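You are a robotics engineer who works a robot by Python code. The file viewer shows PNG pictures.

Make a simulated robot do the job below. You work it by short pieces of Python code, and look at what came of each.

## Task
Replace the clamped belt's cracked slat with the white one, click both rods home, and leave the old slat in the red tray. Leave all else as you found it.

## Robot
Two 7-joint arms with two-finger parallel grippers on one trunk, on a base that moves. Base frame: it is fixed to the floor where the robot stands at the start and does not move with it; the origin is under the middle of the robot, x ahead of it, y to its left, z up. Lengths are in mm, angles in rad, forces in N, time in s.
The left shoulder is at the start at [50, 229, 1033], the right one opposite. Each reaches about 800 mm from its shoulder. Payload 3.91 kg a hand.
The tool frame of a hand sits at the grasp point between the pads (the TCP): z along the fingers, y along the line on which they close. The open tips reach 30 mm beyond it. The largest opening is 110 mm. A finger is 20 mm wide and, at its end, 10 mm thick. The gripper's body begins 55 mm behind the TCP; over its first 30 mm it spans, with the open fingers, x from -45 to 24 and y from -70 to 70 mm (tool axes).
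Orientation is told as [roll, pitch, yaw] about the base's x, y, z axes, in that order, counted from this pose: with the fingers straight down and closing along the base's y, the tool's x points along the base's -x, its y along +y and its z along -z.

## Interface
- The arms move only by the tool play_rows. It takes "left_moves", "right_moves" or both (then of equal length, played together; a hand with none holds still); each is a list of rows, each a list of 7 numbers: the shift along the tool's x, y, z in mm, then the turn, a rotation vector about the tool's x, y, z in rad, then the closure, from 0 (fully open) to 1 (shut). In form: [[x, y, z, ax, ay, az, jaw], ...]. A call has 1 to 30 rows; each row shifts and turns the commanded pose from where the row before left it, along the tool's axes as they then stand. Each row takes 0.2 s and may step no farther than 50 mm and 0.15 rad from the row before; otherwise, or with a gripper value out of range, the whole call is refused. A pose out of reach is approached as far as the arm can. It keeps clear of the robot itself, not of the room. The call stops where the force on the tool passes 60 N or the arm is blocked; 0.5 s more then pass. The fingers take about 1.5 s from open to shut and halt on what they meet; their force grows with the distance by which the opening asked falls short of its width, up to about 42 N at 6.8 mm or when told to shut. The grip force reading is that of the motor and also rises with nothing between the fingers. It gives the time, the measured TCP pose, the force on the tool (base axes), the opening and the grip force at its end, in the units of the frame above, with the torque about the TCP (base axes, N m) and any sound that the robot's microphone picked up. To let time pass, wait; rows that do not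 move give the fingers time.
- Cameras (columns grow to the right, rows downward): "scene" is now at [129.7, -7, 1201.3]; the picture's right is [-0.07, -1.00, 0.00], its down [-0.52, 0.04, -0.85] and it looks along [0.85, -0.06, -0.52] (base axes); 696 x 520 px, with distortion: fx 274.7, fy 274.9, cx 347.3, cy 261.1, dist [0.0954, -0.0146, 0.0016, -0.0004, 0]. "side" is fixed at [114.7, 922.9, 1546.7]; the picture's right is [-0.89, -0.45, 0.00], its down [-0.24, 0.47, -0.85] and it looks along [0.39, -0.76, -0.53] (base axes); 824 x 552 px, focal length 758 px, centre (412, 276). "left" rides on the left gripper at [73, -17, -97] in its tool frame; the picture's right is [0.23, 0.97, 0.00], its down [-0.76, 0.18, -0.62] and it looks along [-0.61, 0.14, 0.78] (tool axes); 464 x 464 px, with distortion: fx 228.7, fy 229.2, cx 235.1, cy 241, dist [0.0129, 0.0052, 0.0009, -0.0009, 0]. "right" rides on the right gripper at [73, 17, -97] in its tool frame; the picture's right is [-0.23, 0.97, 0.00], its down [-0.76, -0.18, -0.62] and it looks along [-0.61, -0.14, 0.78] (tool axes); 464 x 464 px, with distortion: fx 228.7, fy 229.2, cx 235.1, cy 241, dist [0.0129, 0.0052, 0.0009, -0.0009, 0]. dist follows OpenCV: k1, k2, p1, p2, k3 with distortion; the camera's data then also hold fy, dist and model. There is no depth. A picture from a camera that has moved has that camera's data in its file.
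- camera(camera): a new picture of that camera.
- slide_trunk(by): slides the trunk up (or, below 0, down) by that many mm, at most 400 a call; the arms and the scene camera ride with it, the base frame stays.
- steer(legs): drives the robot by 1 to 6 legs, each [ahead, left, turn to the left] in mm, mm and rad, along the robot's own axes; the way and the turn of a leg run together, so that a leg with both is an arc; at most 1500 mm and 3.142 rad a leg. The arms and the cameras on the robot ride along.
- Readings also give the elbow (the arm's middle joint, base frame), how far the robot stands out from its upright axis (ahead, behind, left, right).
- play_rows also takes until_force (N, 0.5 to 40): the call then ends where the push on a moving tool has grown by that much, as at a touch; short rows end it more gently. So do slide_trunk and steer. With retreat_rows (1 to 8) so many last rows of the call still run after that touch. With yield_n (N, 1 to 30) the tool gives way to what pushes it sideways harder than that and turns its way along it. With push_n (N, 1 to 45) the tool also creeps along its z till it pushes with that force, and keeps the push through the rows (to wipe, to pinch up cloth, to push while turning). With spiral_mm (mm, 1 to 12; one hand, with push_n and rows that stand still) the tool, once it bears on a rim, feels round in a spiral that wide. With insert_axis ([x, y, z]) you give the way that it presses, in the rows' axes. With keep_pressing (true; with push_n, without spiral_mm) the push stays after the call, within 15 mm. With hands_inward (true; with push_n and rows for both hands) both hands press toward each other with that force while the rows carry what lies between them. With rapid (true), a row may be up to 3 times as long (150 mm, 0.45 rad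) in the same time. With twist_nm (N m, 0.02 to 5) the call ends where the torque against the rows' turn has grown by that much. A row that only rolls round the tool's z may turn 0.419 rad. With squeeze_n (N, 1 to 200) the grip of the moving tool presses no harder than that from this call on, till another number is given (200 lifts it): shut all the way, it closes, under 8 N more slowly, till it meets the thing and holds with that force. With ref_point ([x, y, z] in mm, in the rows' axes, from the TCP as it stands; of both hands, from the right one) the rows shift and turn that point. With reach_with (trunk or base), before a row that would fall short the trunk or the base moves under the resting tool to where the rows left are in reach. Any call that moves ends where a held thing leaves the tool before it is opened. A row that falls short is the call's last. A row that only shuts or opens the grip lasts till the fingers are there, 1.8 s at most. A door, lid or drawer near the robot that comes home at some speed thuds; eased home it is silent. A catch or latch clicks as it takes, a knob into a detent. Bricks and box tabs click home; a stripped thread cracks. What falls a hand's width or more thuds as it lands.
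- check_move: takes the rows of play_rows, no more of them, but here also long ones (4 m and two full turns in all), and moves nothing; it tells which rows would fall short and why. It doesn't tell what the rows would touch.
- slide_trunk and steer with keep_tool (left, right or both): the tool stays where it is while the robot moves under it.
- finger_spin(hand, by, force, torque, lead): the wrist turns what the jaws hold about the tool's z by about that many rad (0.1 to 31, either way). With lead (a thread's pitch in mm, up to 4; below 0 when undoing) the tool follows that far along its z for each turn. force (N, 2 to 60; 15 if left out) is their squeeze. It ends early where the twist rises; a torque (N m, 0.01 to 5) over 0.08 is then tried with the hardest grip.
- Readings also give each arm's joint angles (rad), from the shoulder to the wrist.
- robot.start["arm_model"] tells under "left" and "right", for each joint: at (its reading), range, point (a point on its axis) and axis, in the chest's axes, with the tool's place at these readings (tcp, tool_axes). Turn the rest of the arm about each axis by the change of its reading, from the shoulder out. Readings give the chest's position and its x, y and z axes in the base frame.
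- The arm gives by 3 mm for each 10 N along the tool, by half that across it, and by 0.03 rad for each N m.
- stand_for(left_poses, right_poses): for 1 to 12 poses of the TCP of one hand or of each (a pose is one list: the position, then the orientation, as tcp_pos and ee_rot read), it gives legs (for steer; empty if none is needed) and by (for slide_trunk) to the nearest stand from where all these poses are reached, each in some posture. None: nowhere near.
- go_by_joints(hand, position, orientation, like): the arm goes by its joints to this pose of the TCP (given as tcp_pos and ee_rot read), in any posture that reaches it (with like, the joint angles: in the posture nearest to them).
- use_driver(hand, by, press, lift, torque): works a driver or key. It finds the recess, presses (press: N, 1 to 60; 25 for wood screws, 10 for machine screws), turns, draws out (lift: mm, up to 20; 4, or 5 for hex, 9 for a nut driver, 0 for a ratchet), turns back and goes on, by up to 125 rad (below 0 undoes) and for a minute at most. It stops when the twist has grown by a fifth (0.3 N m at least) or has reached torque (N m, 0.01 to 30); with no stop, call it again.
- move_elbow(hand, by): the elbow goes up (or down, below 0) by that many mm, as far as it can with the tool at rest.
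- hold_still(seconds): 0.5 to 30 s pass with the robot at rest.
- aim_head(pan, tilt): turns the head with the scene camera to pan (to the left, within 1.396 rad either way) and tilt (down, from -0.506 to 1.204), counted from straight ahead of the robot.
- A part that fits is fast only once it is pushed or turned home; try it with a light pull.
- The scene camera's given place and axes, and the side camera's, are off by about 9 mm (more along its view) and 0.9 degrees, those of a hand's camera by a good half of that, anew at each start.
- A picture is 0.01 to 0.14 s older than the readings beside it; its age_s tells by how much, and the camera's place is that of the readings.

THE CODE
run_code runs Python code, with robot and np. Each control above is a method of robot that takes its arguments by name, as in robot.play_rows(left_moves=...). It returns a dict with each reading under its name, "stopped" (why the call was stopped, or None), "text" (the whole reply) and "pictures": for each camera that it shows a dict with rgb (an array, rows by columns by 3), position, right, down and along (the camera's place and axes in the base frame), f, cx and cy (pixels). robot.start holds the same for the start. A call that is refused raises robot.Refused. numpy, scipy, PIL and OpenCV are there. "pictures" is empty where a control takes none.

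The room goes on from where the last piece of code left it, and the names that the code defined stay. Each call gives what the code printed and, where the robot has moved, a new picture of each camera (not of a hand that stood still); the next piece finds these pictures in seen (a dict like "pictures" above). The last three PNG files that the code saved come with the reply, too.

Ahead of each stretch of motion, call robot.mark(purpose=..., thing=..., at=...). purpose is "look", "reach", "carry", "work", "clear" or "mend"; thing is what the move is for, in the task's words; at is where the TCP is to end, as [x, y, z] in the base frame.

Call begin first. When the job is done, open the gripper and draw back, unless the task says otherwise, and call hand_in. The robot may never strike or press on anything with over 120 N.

Request:
begin()

```text
The code runs in /workdir/runs/start0.
clock: 0.0
left_tcp_pos: [469.1, 278.0, 1069.0]
left_ee_rot: [0.001, 0.0, 0.0]
left_ft_force: [0.1, -0.3, -0.8]
left_wrist_torque: [-0.04, -0.05, 0.02]
left_grip_width: 110.0
left_grip_force: 0.1
left_joint angles: [1.99, 0.82, -1.457, 1.471, -1.307, 2.011, -2.416]
left_elbow: [256.1, 439.4, 1124.8]
right_tcp_pos: [406.8, -94.0, 1058.8]
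right_ee_rot: [-0.001, -0.001, 0.001]
right_ft_force: [0.0, 0.5, -0.2]
right_wrist_torque: [-0.03, 0.0, 0.0]
right_grip_width: 109.8
right_grip_force: 0.0
right_joint angles: [1.84, 0.463, -1.208, 1.677, -1.251, 2.011, -1.81]
right_elbow: [323.9, -350.2, 1114.0]
trunk travel left (down, up): [-253.0, 250.0]
robot x, y, heading: [0.4, 1.9, 0.003]
stands out: [518.0, 295.0, 507.0, 418.0]
chest position: [0.4, -1.3, 1032.5]
chest axes: [[1.0, 0.0, 0.0], [0.0, 1.0, 0.0], [0.0, 0.0, 1.0]]
head pan, tilt: [-0.068, 0.552]
at 0 s; pictures: scene, right, left, side
```

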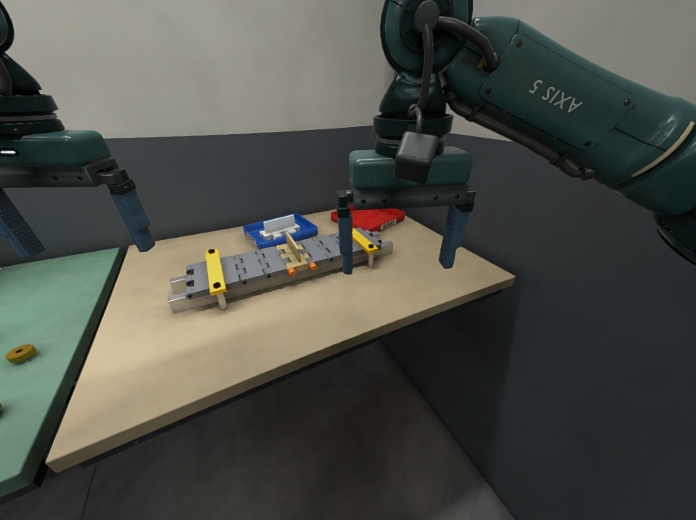

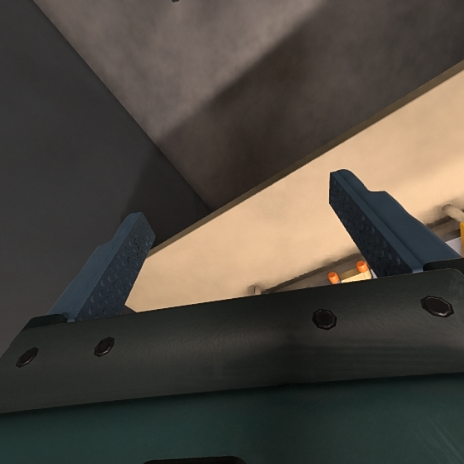

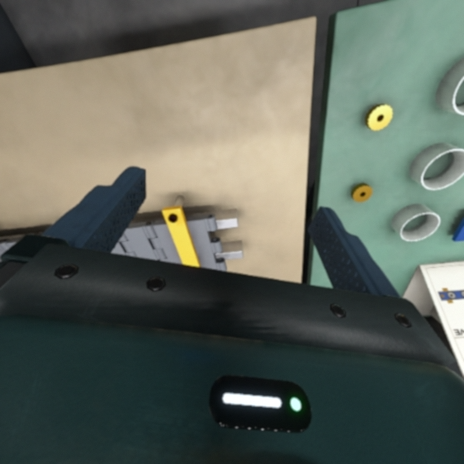

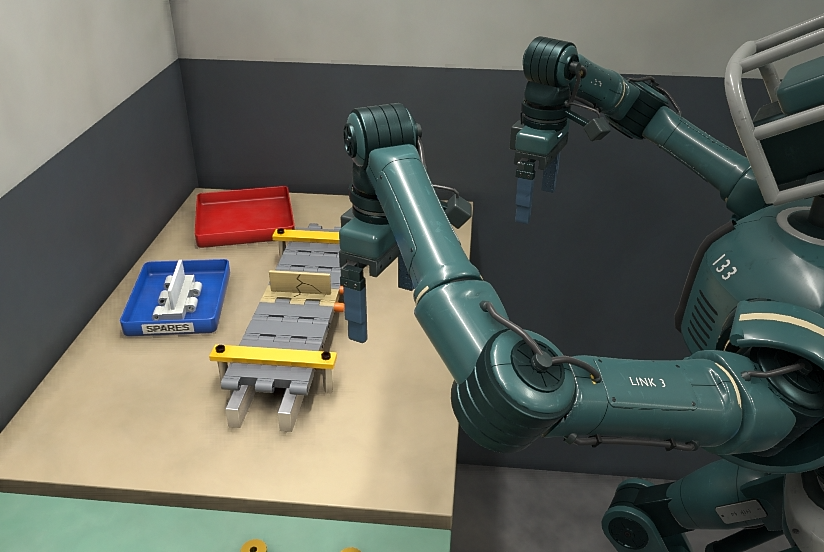

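```python
import cv2, numpy as np
from PIL import Image
S=robot.start
print(S.keys())
for k,v in S['pictures'].items():
    print(k,{a:(b if a!='rgb' else b.shape) for a,b in v.items()})
print(S['arm_model'])
def crop(pic,box,scale,name):
    im=Image.fromarray(pic['rgb']).crop(box)
    im=im.resize((int(im.width*scale),int(im.height*scale)),Image.BICUBIC)
    im.save(name)
crop(S['pictures']['side'],(100,170,400,450),4,'a.png')
crop(S['pictures']['scene'],(150,190,430,330),5,'b.png')
```

```text
dict_keys(['stopped', 'text', 'clock', 'left_tcp_pos', 'left_ee_rot', 'left_ft_force', 'left_wrist_torque', 'left_grip_width', 'left_grip_force', 'left_joint angles', 'left_elbow', 'right_tcp_pos', 'right_ee_rot', 'right_ft_force', 'right_wrist_torque', 'right_grip_width', 'right_grip_force', 'right_joint angles', 'right_elbow', 'trunk travel left (down, up)', 'robot x, y, heading', 'stands out', 'chest position', 'chest axes', 'head pan, tilt', 'pictures', 'arm_model'])
scene {'position': array([ 129.7,   -7. , 1201.3]), 'right': array([-0.0689, -0.9976,  0.    ]), 'down': array([-0.5225,  0.0361, -0.8519]), 'along': array([ 0.8499, -0.0587, -0.5237]), 'f': 274.7, 'cx': 347.3, 'cy': 261.1, 'fy': 274.9, 'dist': array([ 0.0954, -0.0146,  0.0016, -0.0004,  0.    ]), 'model': 'radial', 'age_s': 0.014, 'rgb': (520, 696, 3)}
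right {'position': array([ 332.2,  -76. , 1154.9]), 'right': array([0.2252, 0.9743, 0.0014]), 'down': array([ 0.7617, -0.1769,  0.6234]), 'along': array([ 0.6076, -0.1393, -0.782 ]), 'f': 228.7, 'cx': 235.1, 'cy': 241.0, 'fy': 229.2, 'dist': array([ 0.0129,  0.0052,  0.0009, -0.0009,  0.    ]), 'model': 'radial', 'age_s': 0.022, 'rgb': (464, 464, 3)}
left {'position': array([ 397.7,  260.6, 1166.4]), 'right': array([-0.2282,  0.9736,  0.0016]), 'down': array([0.7622, 0.1777, 0.6224]), 'along': array([ 0.6058,  0.1432, -0.7826]), 'f': 228.7, 'cx': 235.1, 'cy': 241.0, 'fy': 229.2, 'dist': array([ 0.0129,  0.0052,  0.0009, -0.0009,  0.    ]), 'model': 'radial', 'age_s': 0.027, 'rgb': (464, 464, 3)}
side {'position': array([ 114.7,  922.9, 1546.7]), 'right': array([-0.8907, -0.4547,  0.    ]), 'down': array([-0.24  ,  0.4702, -0.8493]), 'along': array([ 0.3861, -0.7564, -0.5279]), 'f': 758.3, 'cx': 412.0, 'cy': 276.0, 'age_s': 0.023, 'rgb': (552, 824, 3)}
{'left': {'at': [1.98968, 0.82065, -1.45683, 1.47114, -1.3069, 2.00992, -2.41501], 'range': [[-1.15192, 2.96706], [-0.40143, 2.56563], [-2.56563, 2.56563], [0.03491, 2.51327], [-2.86234, 2.86234], [-2.00713, 2.00713], [-3.00197, 3.00197]], 'point': [[50.0, 164.6, 0.0], [50.0, 229.0, 0.0], [107.9, 297.0, 25.8], [255.4, 442.2, 93.9], [331.6, 400.4, 139.5], [469.6, 277.8, 226.2], [469.6, 277.8, 171.2]], 'axis': [[0.0, -1.0, 0.0], [-0.4067, 0.0, 0.9136], [-0.6228, -0.7316, -0.2773], [0.4801, -0.0776, -0.8738], [-0.6767, 0.6011, -0.4251], [0.6641, 0.7476, 0.0001], [0.0, -0.0001, 1.0]], 'slides': [False, False, False, False, False, False, False], 'tcp': [469.6, 277.8, 36.2], 'tool_axes': [[-1.0, -0.0003, 0.0], [-0.0003, 1.0, 0.0001], [0.0, 0.0001, -1.0]]}, 'right': {'at': [1.83905, 0.46216, -1.20759, 1.67726, -1.25123, 2.00992, -1.80973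], 'range': [[-1.15192, 2.96706], [-0.40143, 2.56563], [-2.56563, 2.56563], [0.03491, 2.51327], [-2.86234, 2.86234], [-2.00713, 2.00713], [-3.00197, 3.00197]], 'point': [[50.0, -164.6, 0.0], [50.0, -229.0, 0.0], [130.3, -270.5, 22.1], [323.7, -350.5, 82.6], [362.1, -273.2, 129.1], [405.8, -93.8, 215.9], [405.8, -93.8, 160.9]], 'axis': [[0.0, -1.0, 0.0], [0.2651, 0.0, -0.9642], [0.863, -0.4459, 0.2373], [-0.4006, -0.3179, 0.8593], [0.2143, 0.8793, 0.4252], [-0.9716, 0.2367, 0.0002], [-0.0002, 0.0002, -1.0]], 'slides': [False, False, False, False, False, False, False], 'tcp': [405.8, -93.8, 25.9], 'tool_axes': [[-1.0, 0.0, 0.0002], [0.0, 1.0, 0.0002], [-0.0002, 0.0002, -1.0]]}}
at 0 s; pictures: a.png, b.png
```

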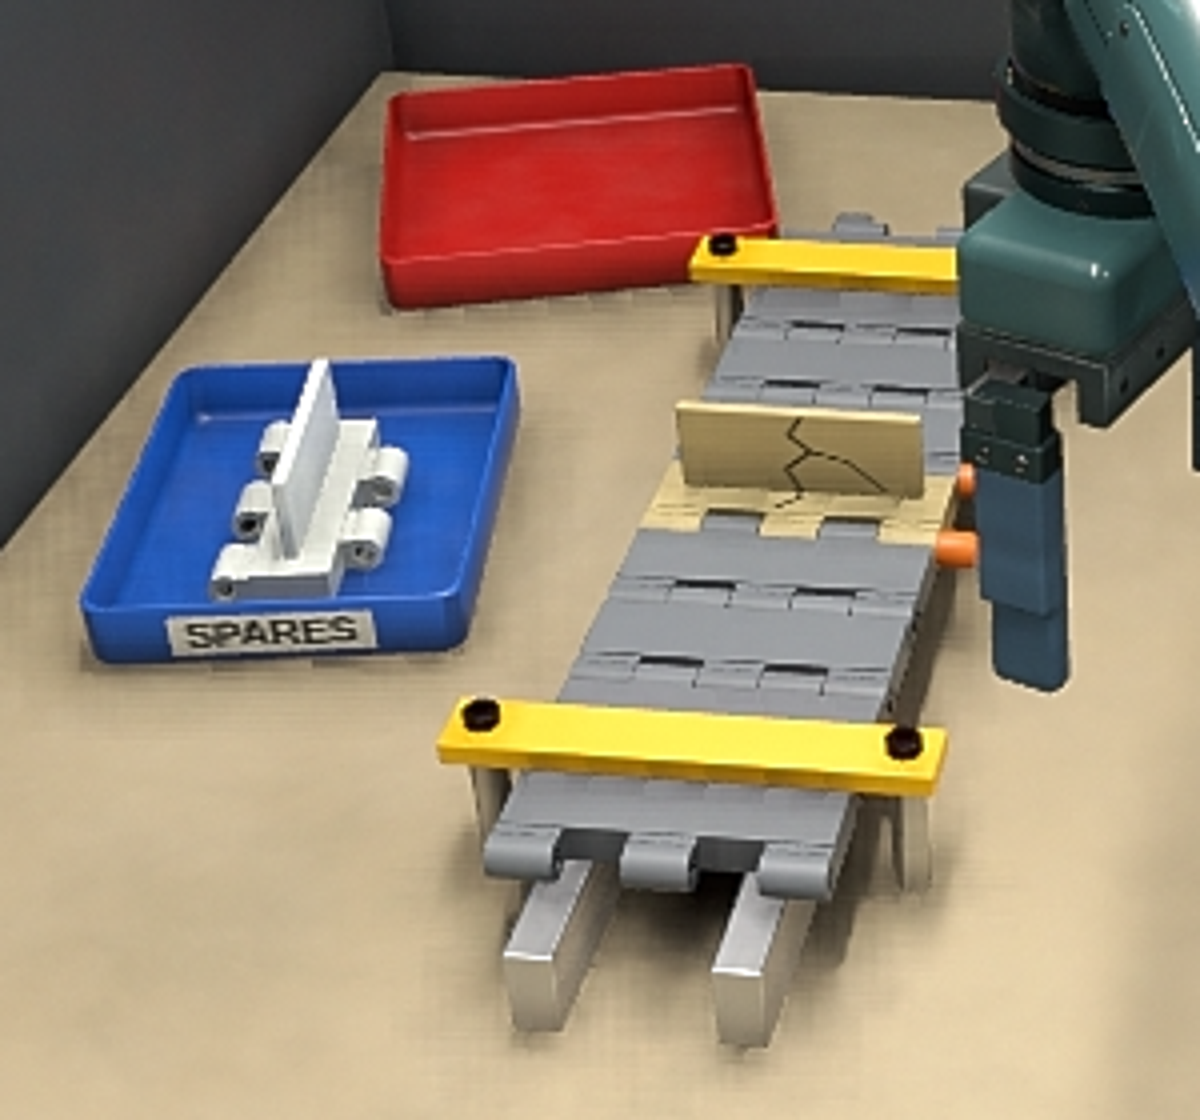

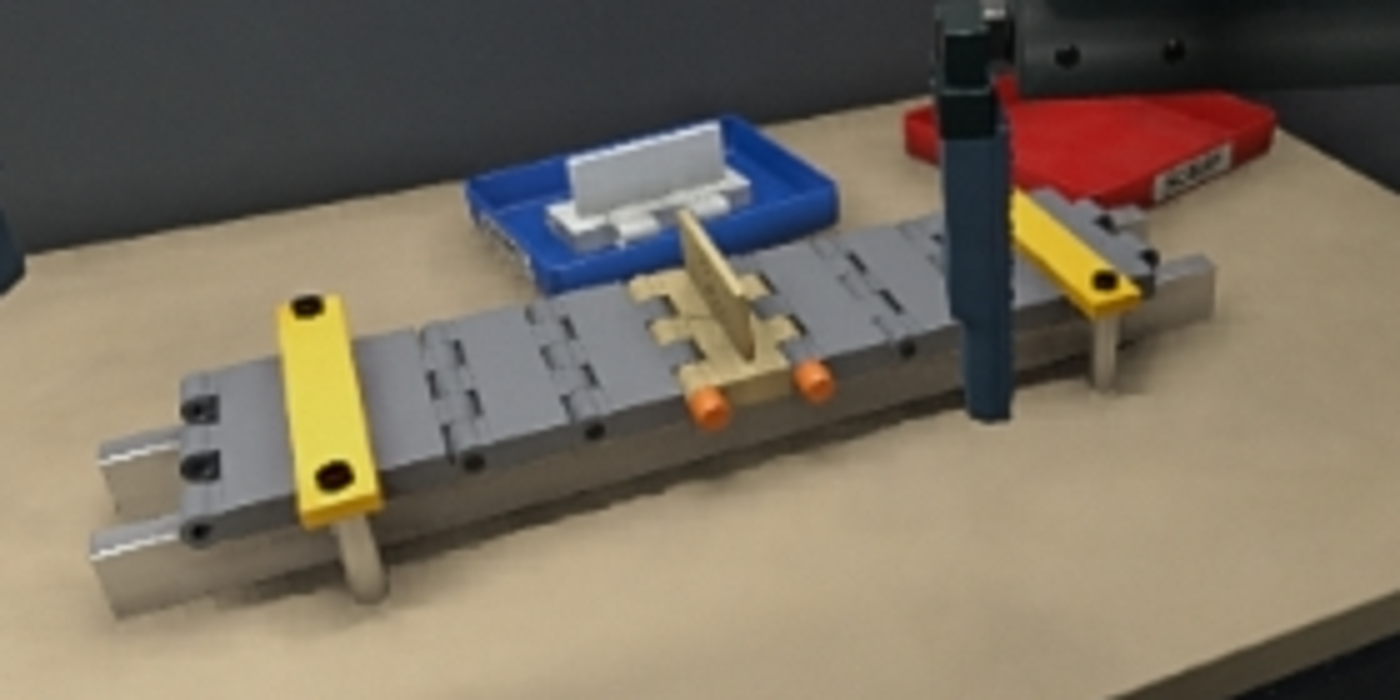

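```python
from scipy.spatial.transform import Rotation as Rot
from scipy.optimize import least_squares
np.set_printoptions(precision=3,suppress=True,linewidth=160)
def Kof(p): return np.array([[p['f'],0,p['cx']],[0,p.get('fy',p['f']),p['cy']],[0,0,1.]])
def Rof(p):
    M=np.array([p['right'],p['down'],p['along']]).T
    u,s,vt=np.linalg.svd(M); return u@vt
def ray(p,uv):
    d=np.array(p.get('dist',np.zeros(5)),float)
    n=cv2.undistortPointsIter(np.array([[uv]],float),Kof(p),d,None,None,(3,100,1e-9))[0,0]
    v=Rof(p)@np.array([n[0],n[1],1]); return np.array(p['position'],float),v/np.linalg.norm(v)
def proj(p,X):
    X=np.atleast_2d(np.array(X,float)); c=(X-p['position'])@Rof(p)
    d=np.array(p.get('dist',np.zeros(5)),float)
    return cv2.projectPoints(c,np.zeros(3),np.zeros(3),Kof(p),d)[0][:,0]
def tri(*obs):
    A=np.zeros((3,3));b=np.zeros(3);rs=[]
    for p,uv in obs:
        o,v=ray(p,uv);M=np.eye(3)-np.outer(v,v);A+=M;b+=M@o;rs.append((o,M))
    X=np.linalg.solve(A,b); return X,[round(float(np.linalg.norm(M@(X-o))),1) for o,M in rs]
def onz(p,uv,z):
    o,v=ray(p,uv); return o+v*(z-o[2])/v[2]
sc=S['pictures']['scene'];sd=S['pictures']['side'];lf=S['pictures']['left'];rt=S['pictures']['right']
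A=lambda x,y:(100+x/4-0.5,170+y/4-0.5)
B=lambda x,y:(150+x/5-0.5,190+y/5-0.5)
pts={'boltLnear':(A(903,740),B(335,472)),'boltLfar':(A(481,712),B(306,303)),
'finfar':(A(678,404),B(683,210)),'finnear':(A(921,418),B(748,297)),
'wfinL':(A(279,482),B(570,160)),'wfinR':(A(321,361),B(720,124)),
'railnear':(A(738,971),B(95,548)),'railfar':(A(529,957),B(103,455))}
for k,(a,b) in pts.items(): print(k,tri((sd,a),(sc,b)))
print(tri((sd,A(903,740)),(sc,B(335,472)),(lf,(173,217))), tri((sc,B(335,472)),(lf,(173,217))))
print('tablecorner',tri((sd,(472,203)),(sc,(515,276))))
print('tablecorner2',tri((lf,(316,16)),(sc,(46,461))))
crop(rt,(230,190,464,320),5,'a.png')
crop(lf,(90,170,290,300),6,'b.png')
```

```text
boltLnear (array([606.585, 219.855, 876.731]), [10.1, 10.1])
boltLfar (array([748.159, 278.07 , 878.115]), [11.1, 11.1])
finfar (array([788.824, 102.924, 901.906]), [9.5, 9.5])
finnear (array([698.556,  63.219, 899.126]), [9.3, 9.3])
wfinL (array([926.195, 188.986, 872.978]), [10.1, 10.1])
wfinR (array([979.601, 105.303, 871.988]), [9.3, 9.3])
railnear (array([610.035, 318.21 , 844.341]), [11.7, 11.7])
railfar (array([676.743, 345.447, 844.437]), [12.0, 12.0])
(array([603.784, 216.894, 876.321]), [12.1, 9.1, 6.0]) (array([593.69 , 215.726, 877.801]), [4.0, 4.0])
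tablecorner (array([ 671.694, -455.731,  810.116]), [2.2, 2.2])
tablecorner2 (array([342.103, 342.687, 803.493]), [0.6, 0.6])
at 0 s; pictures: a.png, b.png
```

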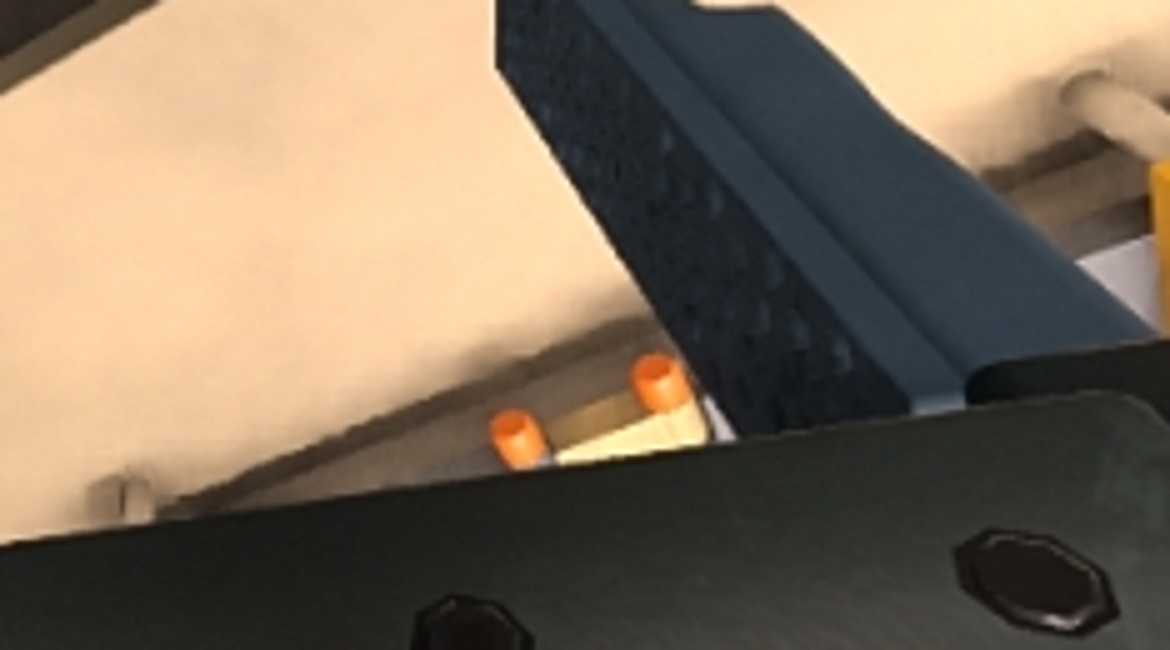

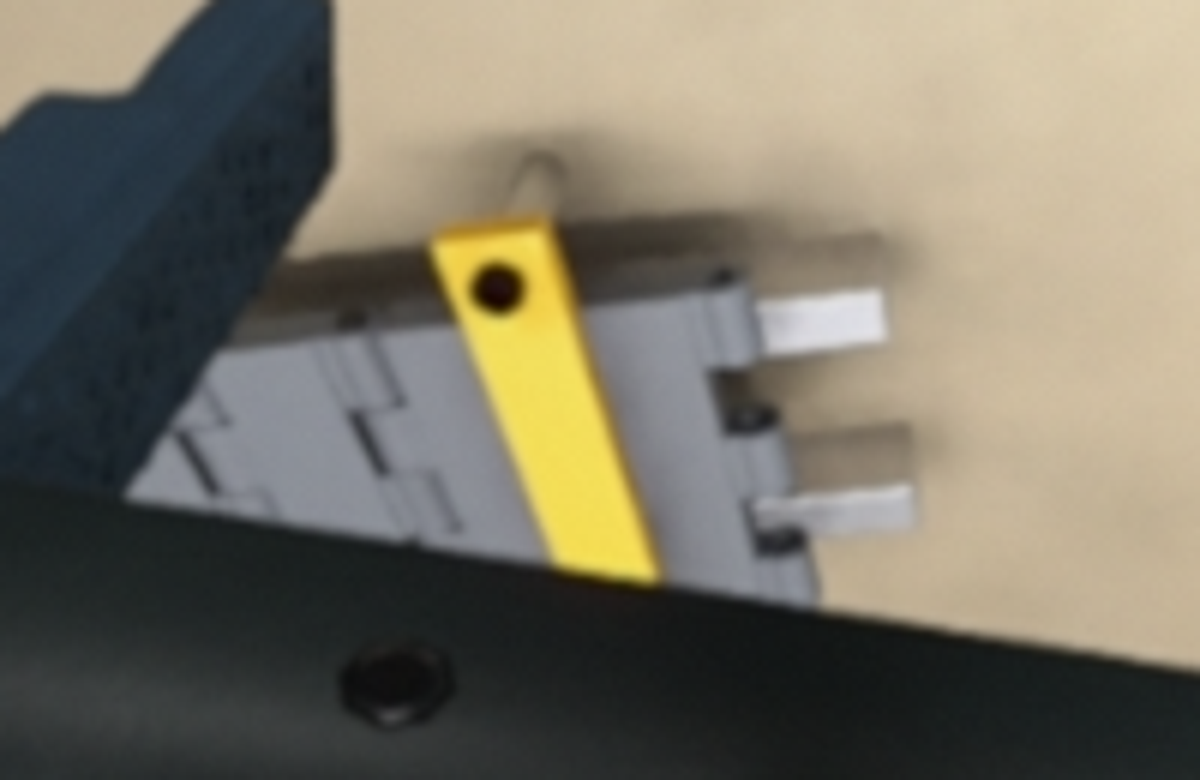

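```python
def snap(cam,n=6):
    ps=[robot.camera(camera=cam)['pictures'][cam] for i in range(n)]
    p=dict(ps[-1]); p['rgb']=np.clip(np.mean([q['rgb'].astype(float) for q in ps],0)+.5,0,255).astype(np.uint8)
    return p
from PIL import ImageDraw
def zoom(pic,box,scale,name=None,marks=None,grid=10,gamma=1.0,lines=None):
    a=pic['rgb']
    if gamma!=1: a=(255*(a/255.)**gamma).astype(np.uint8)
    im=Image.fromarray(a).crop(box)
    im=im.resize((int(im.width*scale),int(im.height*scale)),Image.BICUBIC)
    d=ImageDraw.Draw(im)
    T=lambda x,y:((x-box[0]+.5)*scale,(y-box[1]+.5)*scale)
    if grid:
        for x in range((box[0]//grid+1)*grid,box[2],grid):
            X=T(x,0)[0]; d.line([(X,0),(X,8)],fill=(255,255,0)); d.text((X-8,9),str(x),fill=(255,255,0))
        for y in range((box[1]//grid+1)*grid,box[3],grid):
            Y=T(0,y)[1]; d.line([(0,Y),(8,Y)],fill=(255,255,0)); d.text((10,Y-5),str(y),fill=(255,255,0))
    if marks is not None:
        for m in marks:
            X,Y=T(*m); d.line([(X-5,Y),(X+5,Y)],fill=(255,0,255)); d.line([(X,Y-5),(X,Y+5)],fill=(255,0,255))
    if lines is not None:
        for L in lines: d.line([T(*m) for m in L],fill=(0,255,0))
    if name: im.save(name)
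    return im
P0={c:snap(c) for c in ['scene','side','left','right']}
R0=np.diag([-1.,1,-1])
def Rtool(rpy): return Rot.from_euler('xyz',rpy).as_matrix()@R0
def rpyof(R): return Rot.from_matrix(R@R0.T).as_euler('xyz')
def tips(r,h):
    w=r[h+'_grip_width']/2; R=Rtool(r[h+'_ee_rot']); t=np.array(r[h+'_tcp_pos'])
    return np.array([t+R@np.array([x,s*(w+y),30]) for s in(-1,1) for x,y in((-10,0),(10,0),(10,10),(-10,10))])
tp=np.vstack([tips(S,'left'),tips(S,'right')])
def hcat(ims,name):
    W=sum(i.width for i in ims);H=max(i.height for i in ims);o=Image.new('RGB',(W,H));x=0
    for i in ims:o.paste(i,(x,0));x+=i.width
    o.save(name)
m=proj(P0['scene'],tp);print(m)
hcat([zoom(P0['scene'],b,7,marks=m,gamma=.7) for b in[(5,205,55,280),(120,205,170,280),(325,205,375,280),(425,205,475,280)]],'a.png')
m=proj(P0['side'],tp);print(m)
hcat([zoom(P0['side'],b,8,marks=m,gamma=.7) for b in[(330,260,430,360),(500,160,570,240)]],'b.png')
hcat([zoom(P0[h],(100,140,380,300),3,marks=proj(P0[h],tips(S,h)),gamma=.7,grid=20) for h in('left','right')],'c.png')
print(robot.camera(camera='side')['text'])
```

```text
[[150.103 233.35 ]
 [141.079 240.475]
 [150.21  240.273]
 [158.733 233.188]
 [ 48.772 235.191]
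 [ 33.551 242.843]
 [ 23.129 243.076]
 [ 38.967 235.37 ]
 [446.035 254.446]
 [452.538 263.04 ]
 [461.089 262.731]
 [454.138 254.15 ]
 [357.32  257.702]
 [359.058 266.535]
 [350.478 266.867]
 [349.173 258.003]]
[[406.862 287.874]
 [421.337 291.885]
 [424.937 287.963]
 [410.549 284.016]
 [362.001 334.826]
 [377.49  339.659]
 [373.072 344.471]
 [357.486 339.551]
 [549.768 189.672]
 [561.984 192.171]
 [563.905 189.723]
 [551.753 187.255]
 [526.203 218.364]
 [539.169 221.249]
 [536.921 224.115]
 [523.881 221.191]]
taken
at 0 s; pictures: a.png, b.png, c.png
```

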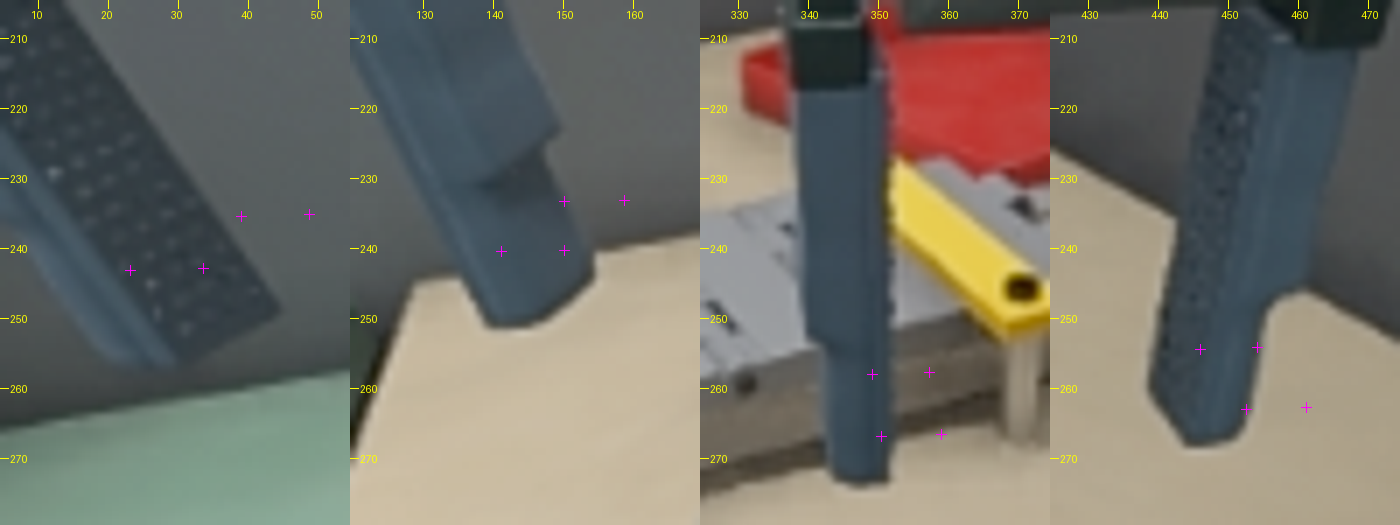

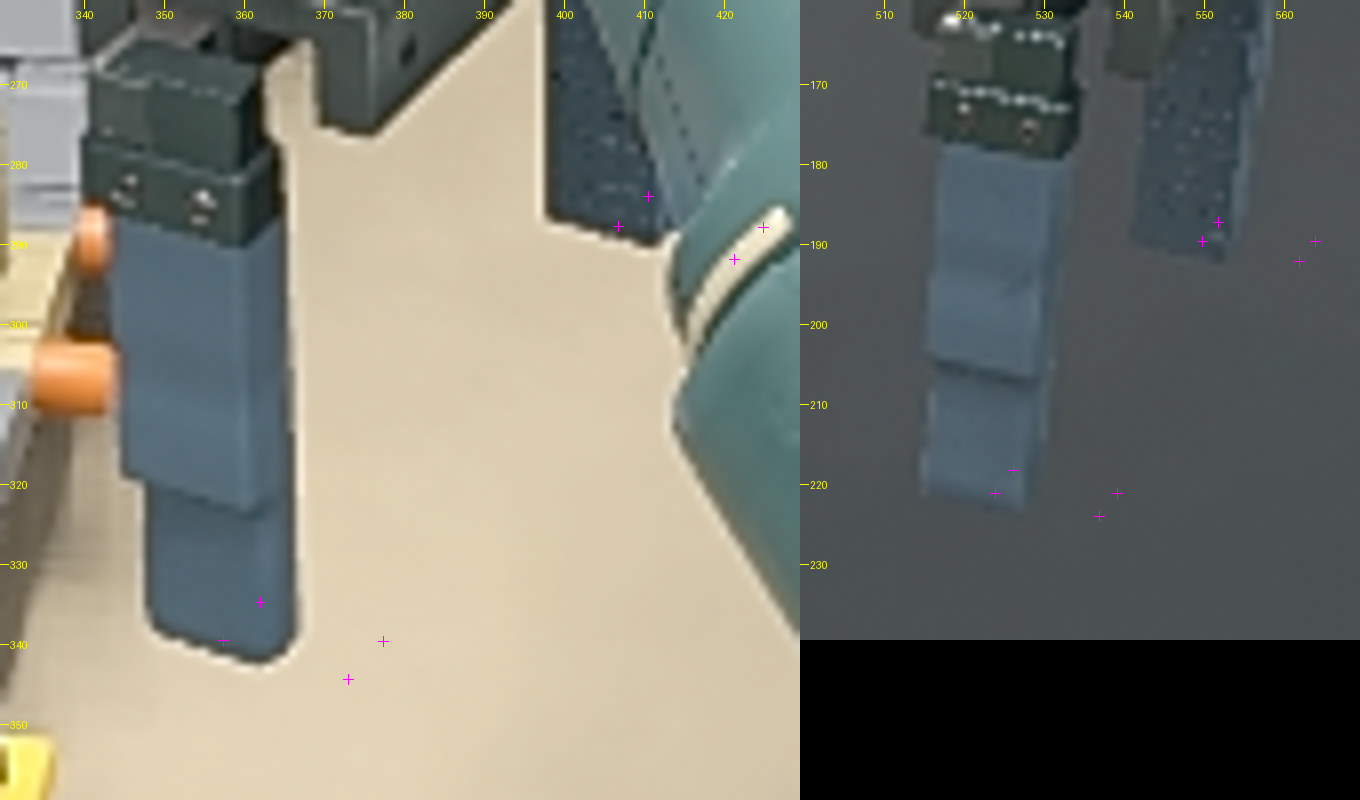

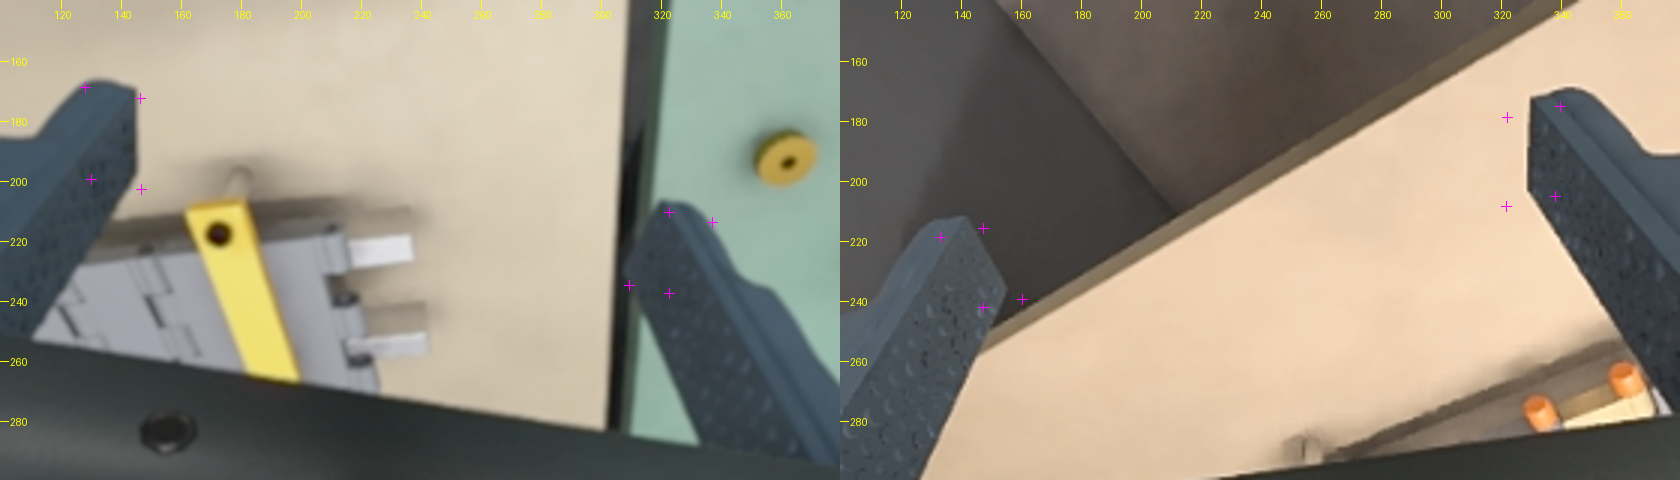

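```python
zoom(P0['side'],(200,320,350,440),8,'a.png')
zoom(P0['side'],(140,240,350,340),8,'b.png')
zoom(P0['scene'],(160,205,330,320),9,'c.png')
```

```text
at 0 s; pictures: a.png, b.png, c.png
```

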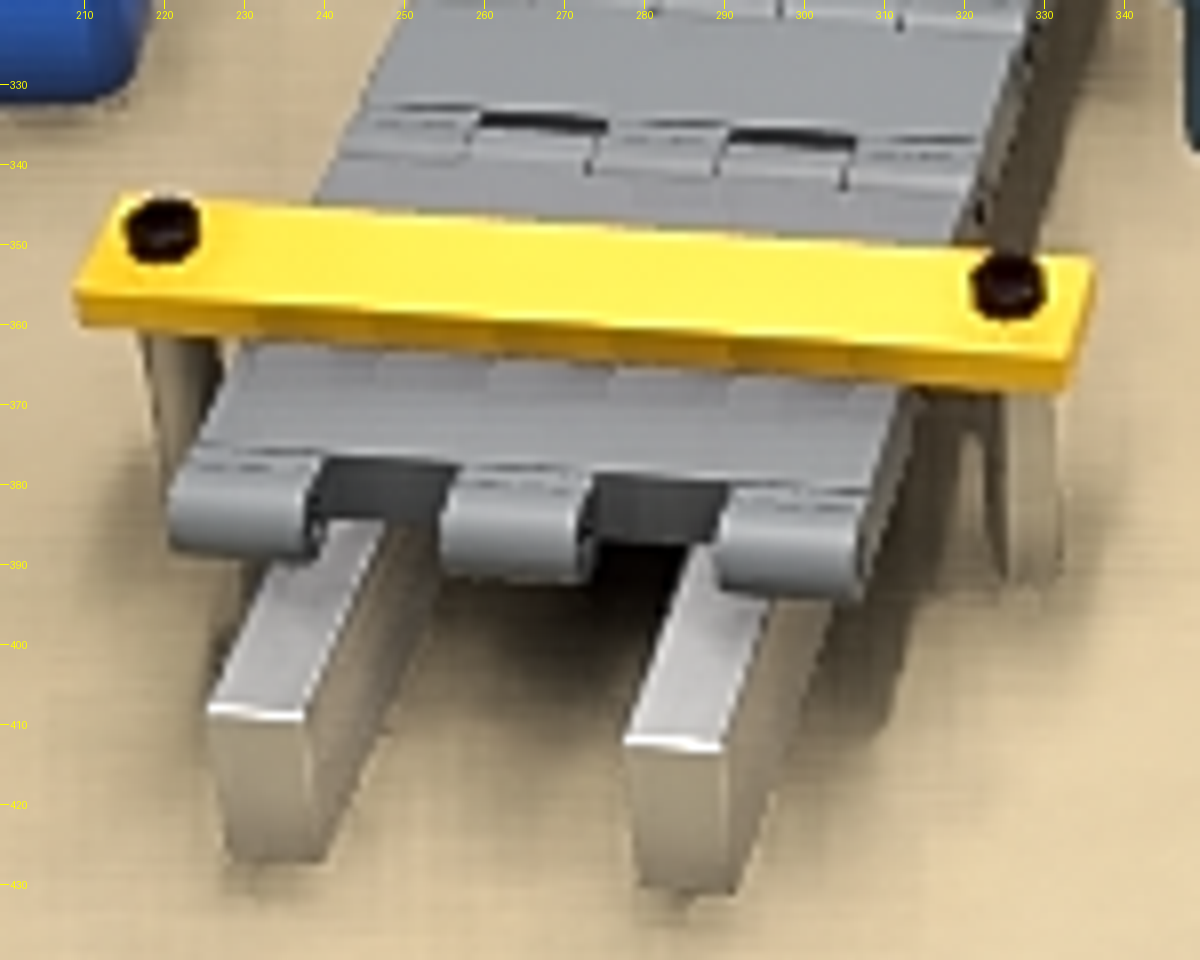

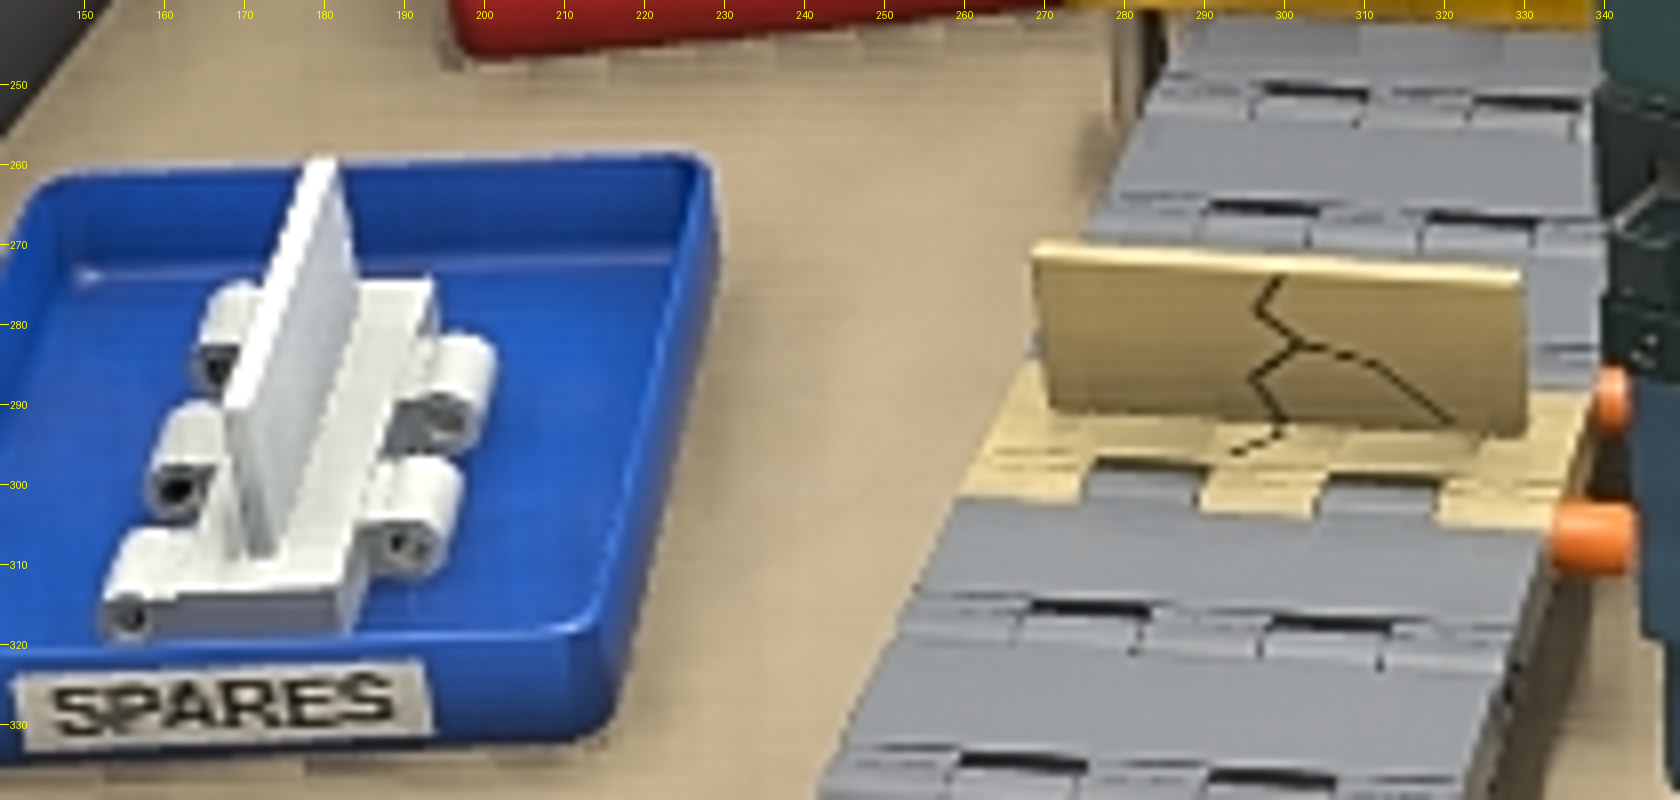

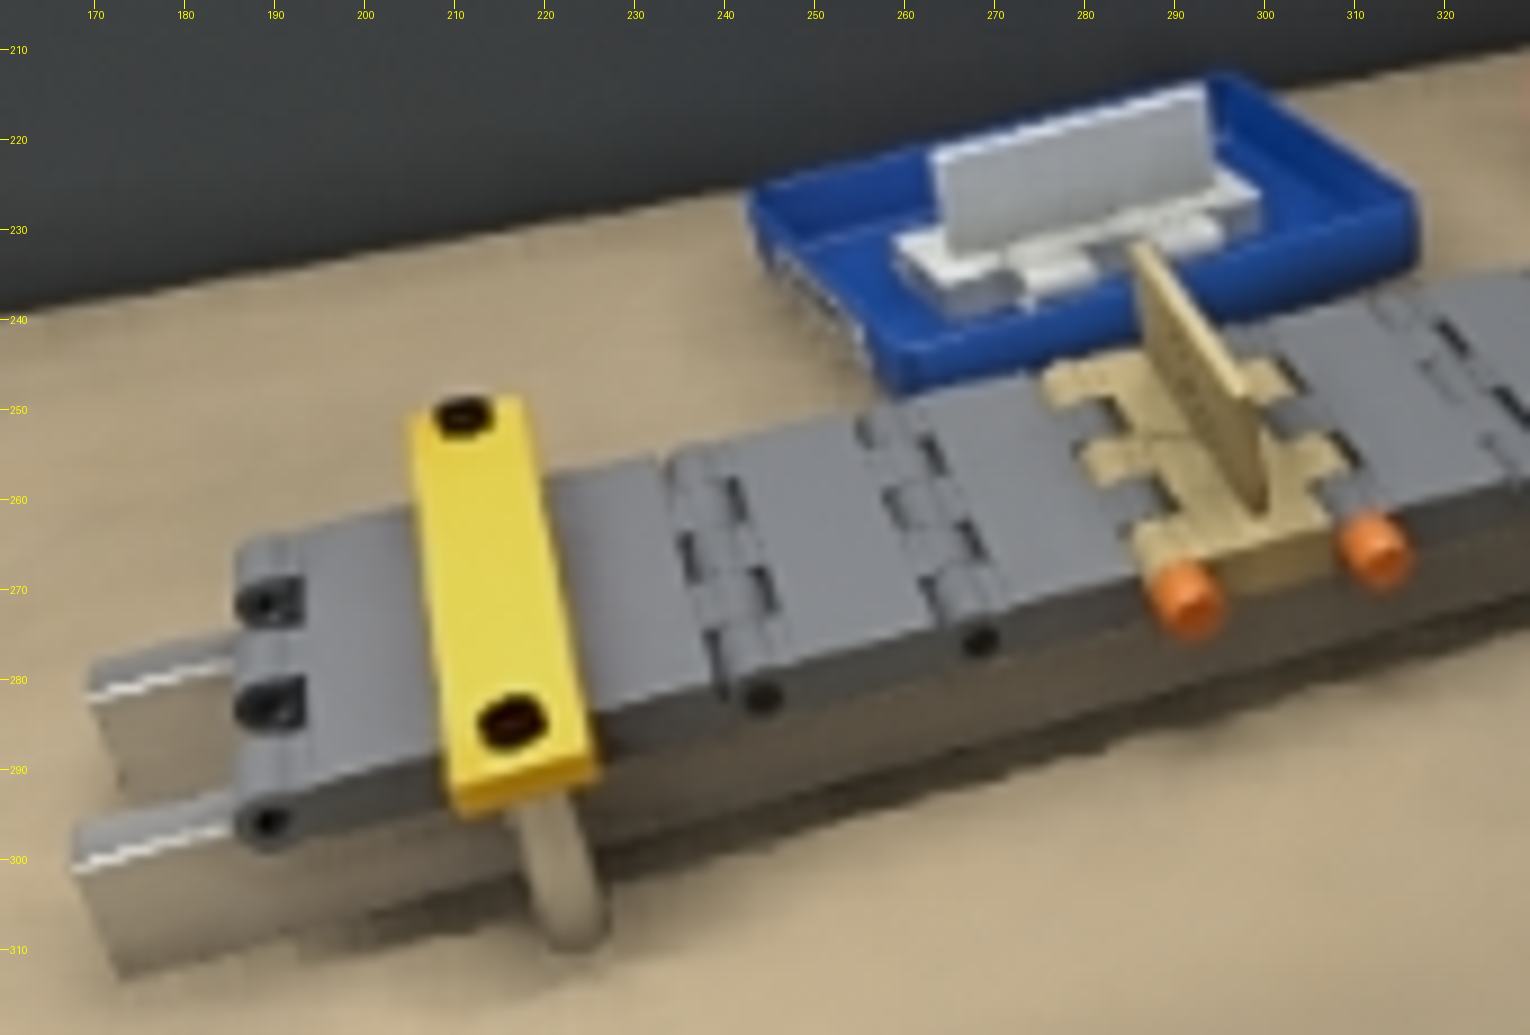

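```python
CAMS=['scene','side','left','right']
CAL={c:np.zeros(6) for c in CAMS}
PICS={}
def reg(name,cam,p): q=dict(p); q['cam']=cam; PICS[name]=q; return q
for c in CAMS: reg(c+'0',c,P0[c])
def cor(p,cal=None):
    if isinstance(p,str): p=PICS[p]
    e=(cal or CAL)[p['cam']]; R=Rof(p); q=dict(p)
    q['position']=np.array(p['position'])+R@e[:3]; R2=R@Rot.from_rotvec(e[3:]).as_matrix()
    q['right'],q['down'],q['along']=R2.T; return q
def Z(box0,box1,s): return lambda x,y:(box0+x/s-.5,box1+y/s-.5)
a=Z(200,320,8);b=Z(140,240,8);c=Z(160,205,9);l=Z(90,170,6);r_=Z(230,190,5)
TL=tips(S,'left');TR=tips(S,'right')
KNOWN=[('scene0',TL[4],(45,249),.7),('scene0',TL[5],(29.8,257),.7),('scene0',TR[0],(438.3,260.5),.7),('scene0',TR[1],(444,268.5),.7),('scene0',TR[5],(351.5,273.7),.7),('scene0',TL[1],(139,251.5),.7),
('side0',TL[0],(397.5,286.7),.7),('side0',TL[1],(411.5,290.5),.7),('side0',TR[0],(540.7,189.7),.7),('side0',TR[1],(552.6,192.3),.7),('side0',TR[7],(514.5,221),1),('side0',TR[6],(527.5,223.7),1),('side0',TL[7],(348,338.5),1),('side0',TL[6],(363,343),1),
('left0',TL[1],(145,169.3),1.5),('left0',TL[0],(145.3,197.5),1.5),('left0',TL[5],(319.5,206.5),1.5),('left0',TL[4],(307,229.5),1.5),
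('right0',TR[1],(141.5,211.3),1.5),('right0',TR[0],(155,236),1.5),('right0',TR[5],(329.7,172),1.5),('right0',TR[4],(328.7,202.5),1.5)]
OBS={'boltLn':[('side0',a(1008,281)),('scene0',c(512,718)),('left0',l(497,287))],
'boltLf':[('side0',a(163,225)),('scene0',c(463,413))],
'yLn1':[('side0',a(1066,362)),('scene0',c(449,793)),('left0',l(551,230))],
'yLn2':[('side0',a(1096,255)),('scene0',c(596,755)),('left0',l(431,243))],
'yLf1':[('side0',a(73,293)),('scene0',c(405,416))],
'yLf2':[('side0',a(121,192)),('scene0',c(522,395))],
'rn1':[('side0',a(724,751)),('scene0',c(72,873)),('left0',l(883,288))],
'rn2':[('side0',a(624,743)),('scene0',c(75,825)),('left0',l(888,342))],
'rf1':[('side0',a(305,719)),('scene0',c(87,700)),('left0',l(913,485))],
'rf2':[('side0',a(208,712)),('scene0',c(90,663)),('left0',l(916,527))],
'rnb':[('side0',a(735,895)),('scene0',c(120,981)),('left0',l(880,236))],
'finf':[('side0',b(1033,250)),('scene0',c(1136,245))],
'finn':[('side0',b(1522,277)),('scene0',c(1238,394))],
'finnb':[('side0',b(1527,432)),('scene0',c(1260,515))],
'wfinL':[('side0',b(236,405)),('scene0',c(934,155))],
'wfinR':[('side0',b(323,158)),('scene0',c(1204,88))],
'wc1':[('side0',b(338,585)),('scene0',c(940,283))],
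'wc2':[('side0',b(432,280)),('scene0',c(1260,192))],
'headL':[('scene0',c(1192,609)),('right0',r_(655,371)),('side0',b(1634,540))],
'headR':[('scene0',c(1381,557)),('right0',r_(511,427))],
'tc':[('side0',(472,203)),('scene0',(515,276))],
'tc2':[('left0',(316,16)),('scene0',(46,461))],
}
def bundle(verbose=True):
    names=list(OBS)
    X0=[tri(*[(cor(p),uv) for p,uv in OBS[n]])[0] for n in names]
    x0=np.concatenate([np.concatenate([CAL[c] for c in CAMS]),np.ravel(X0)])
    sig={'scene':[6,6,9,.011,.011,.011],'side':[6,6,9,.011,.011,.011],'left':[3,3,5,.006,.006,.006],'right':[3,3,5,.006,.006,.006]}
    def f(x,lab=None):
        cal={c:x[6*i:6*i+6] for i,c in enumerate(CAMS)};X=x[24:].reshape(-1,3)
        cp={k:cor(k,cal) for k in PICS};res=[]
        for p,Y,uv,s in KNOWN:
            res.append((proj(cp[p],Y)[0]-uv)/s)
            if lab is not None: lab.append(('known',p,res[-1]*s))
        for n,Y in zip(names,X):
            for p,uv in OBS[n]:
                res.append((proj(cp[p],Y)[0]-uv)/.5)
                if lab is not None: lab.append((n,p,res[-1]*.5))
        for c in CAMS: res.append(cal[c]/sig[c])
        return np.concatenate(res)
    s=least_squares(f,x0,x_scale='jac',loss='soft_l1',f_scale=2)
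    for i,c in enumerate(CAMS): CAL[c]=s.x[6*i:6*i+6]; print(c,CAL[c][:3],np.degrees(CAL[c][3:]))
    lab=[];f(s.x,lab)
    print([ (a,b,np.round(c,1)) for a,b,c in lab if np.linalg.norm(c)>1])
    return dict(zip(names,s.x[24:].reshape(-1,3)))
PT=bundle()
for k,v in PT.items(): print(k,v)
ang=lambda d:np.degrees(np.arctan2(d[1],d[0]))
print(ang(PT['tc2']-PT['tc'])-90,ang(PT['boltLf']-PT['boltLn']),ang(PT['finf']-PT['finn']),ang(PT['wfinL']-PT['wfinR'])-90,ang((PT['rn1']+PT['rf2'])/2-(PT['finf']+PT['finn'])/2)-90)
for uv in[(196,194),(288,186),(294,226),(195,235)]: print(onz(cor('side0'),uv,PT['rnb'][2]+30))
for uv in[(197,188),(0,432),(452,515)]: print('table',onz(cor('side0'),uv,PT['rnb'][2]))
zoom(P0['side'],(560,150,824,552),3,'a.png',gamma=.7,grid=20)
```

```text
scene [ 3.75  -9.874 -7.404] [-0.16   0.569  1.137]
side [ 4.68   3.569 -3.671] [ 0.134  0.426 -0.073]
left [ 1.945  2.938 -2.864] [-0.127 -0.247 -0.181]
right [-0.966  1.586  9.548] [ 0.005  0.327 -0.201]
[('known', 'scene0', array([1.7, 0.1])), ('known', 'scene0', array([-1.5,  0.5])), ('known', 'left0', array([ 1.3, -1.1])), ('known', 'left0', array([1.3, 0.6])), ('known', 'left0', array([-0.5,  0.9])), ('known', 'right0', array([-0.6,  1.1]))]
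boltLn [600.068 213.087 883.463]
boltLf [744.017 268.634 883.833]
yLn1 [583.174 222.865 877.91 ]
yLn2 [593.45 195.19 878.6 ]
yLf1 [750.505 286.697 879.073]
yLf2 [761.254 259.991 879.499]
rn1 [597.207 310.405 852.29 ]
rn2 [613.497 316.383 852.741]
rf1 [664.406 336.155 852.571]
rf2 [680.423 341.913 852.575]
rnb [598.352 310.686 820.081]
finf [782.399  93.67  907.401]
finn [688.222  58.876 908.545]
finnb [690.304  57.501 870.392]
wfinL [921.921 177.602 877.521]
wfinR [973.858  92.725 877.152]
wc1 [901.727 178.742 840.253]
wc2 [964.526  76.533 839.992]
headL [656.321  72.823 864.1  ]
headR [674.924  25.667 864.445]
tc [ 656.199 -460.86   815.759]
tc2 [345.81  339.62  820.226]
21.193958373678115 21.10089739265554 20.27726796947444 31.46320908985801 21.114350006403356
[1163.425 -166.595  850.081]
[1014.284 -288.33   850.081]
[ 898.809 -141.523  850.081]
[1045.535  -24.864  850.081]
table [1227.459 -238.857  820.081]
table [949.623 491.758 820.081]
table [343.385 342.803 820.081]
at 0 s; pictures: a.png
```

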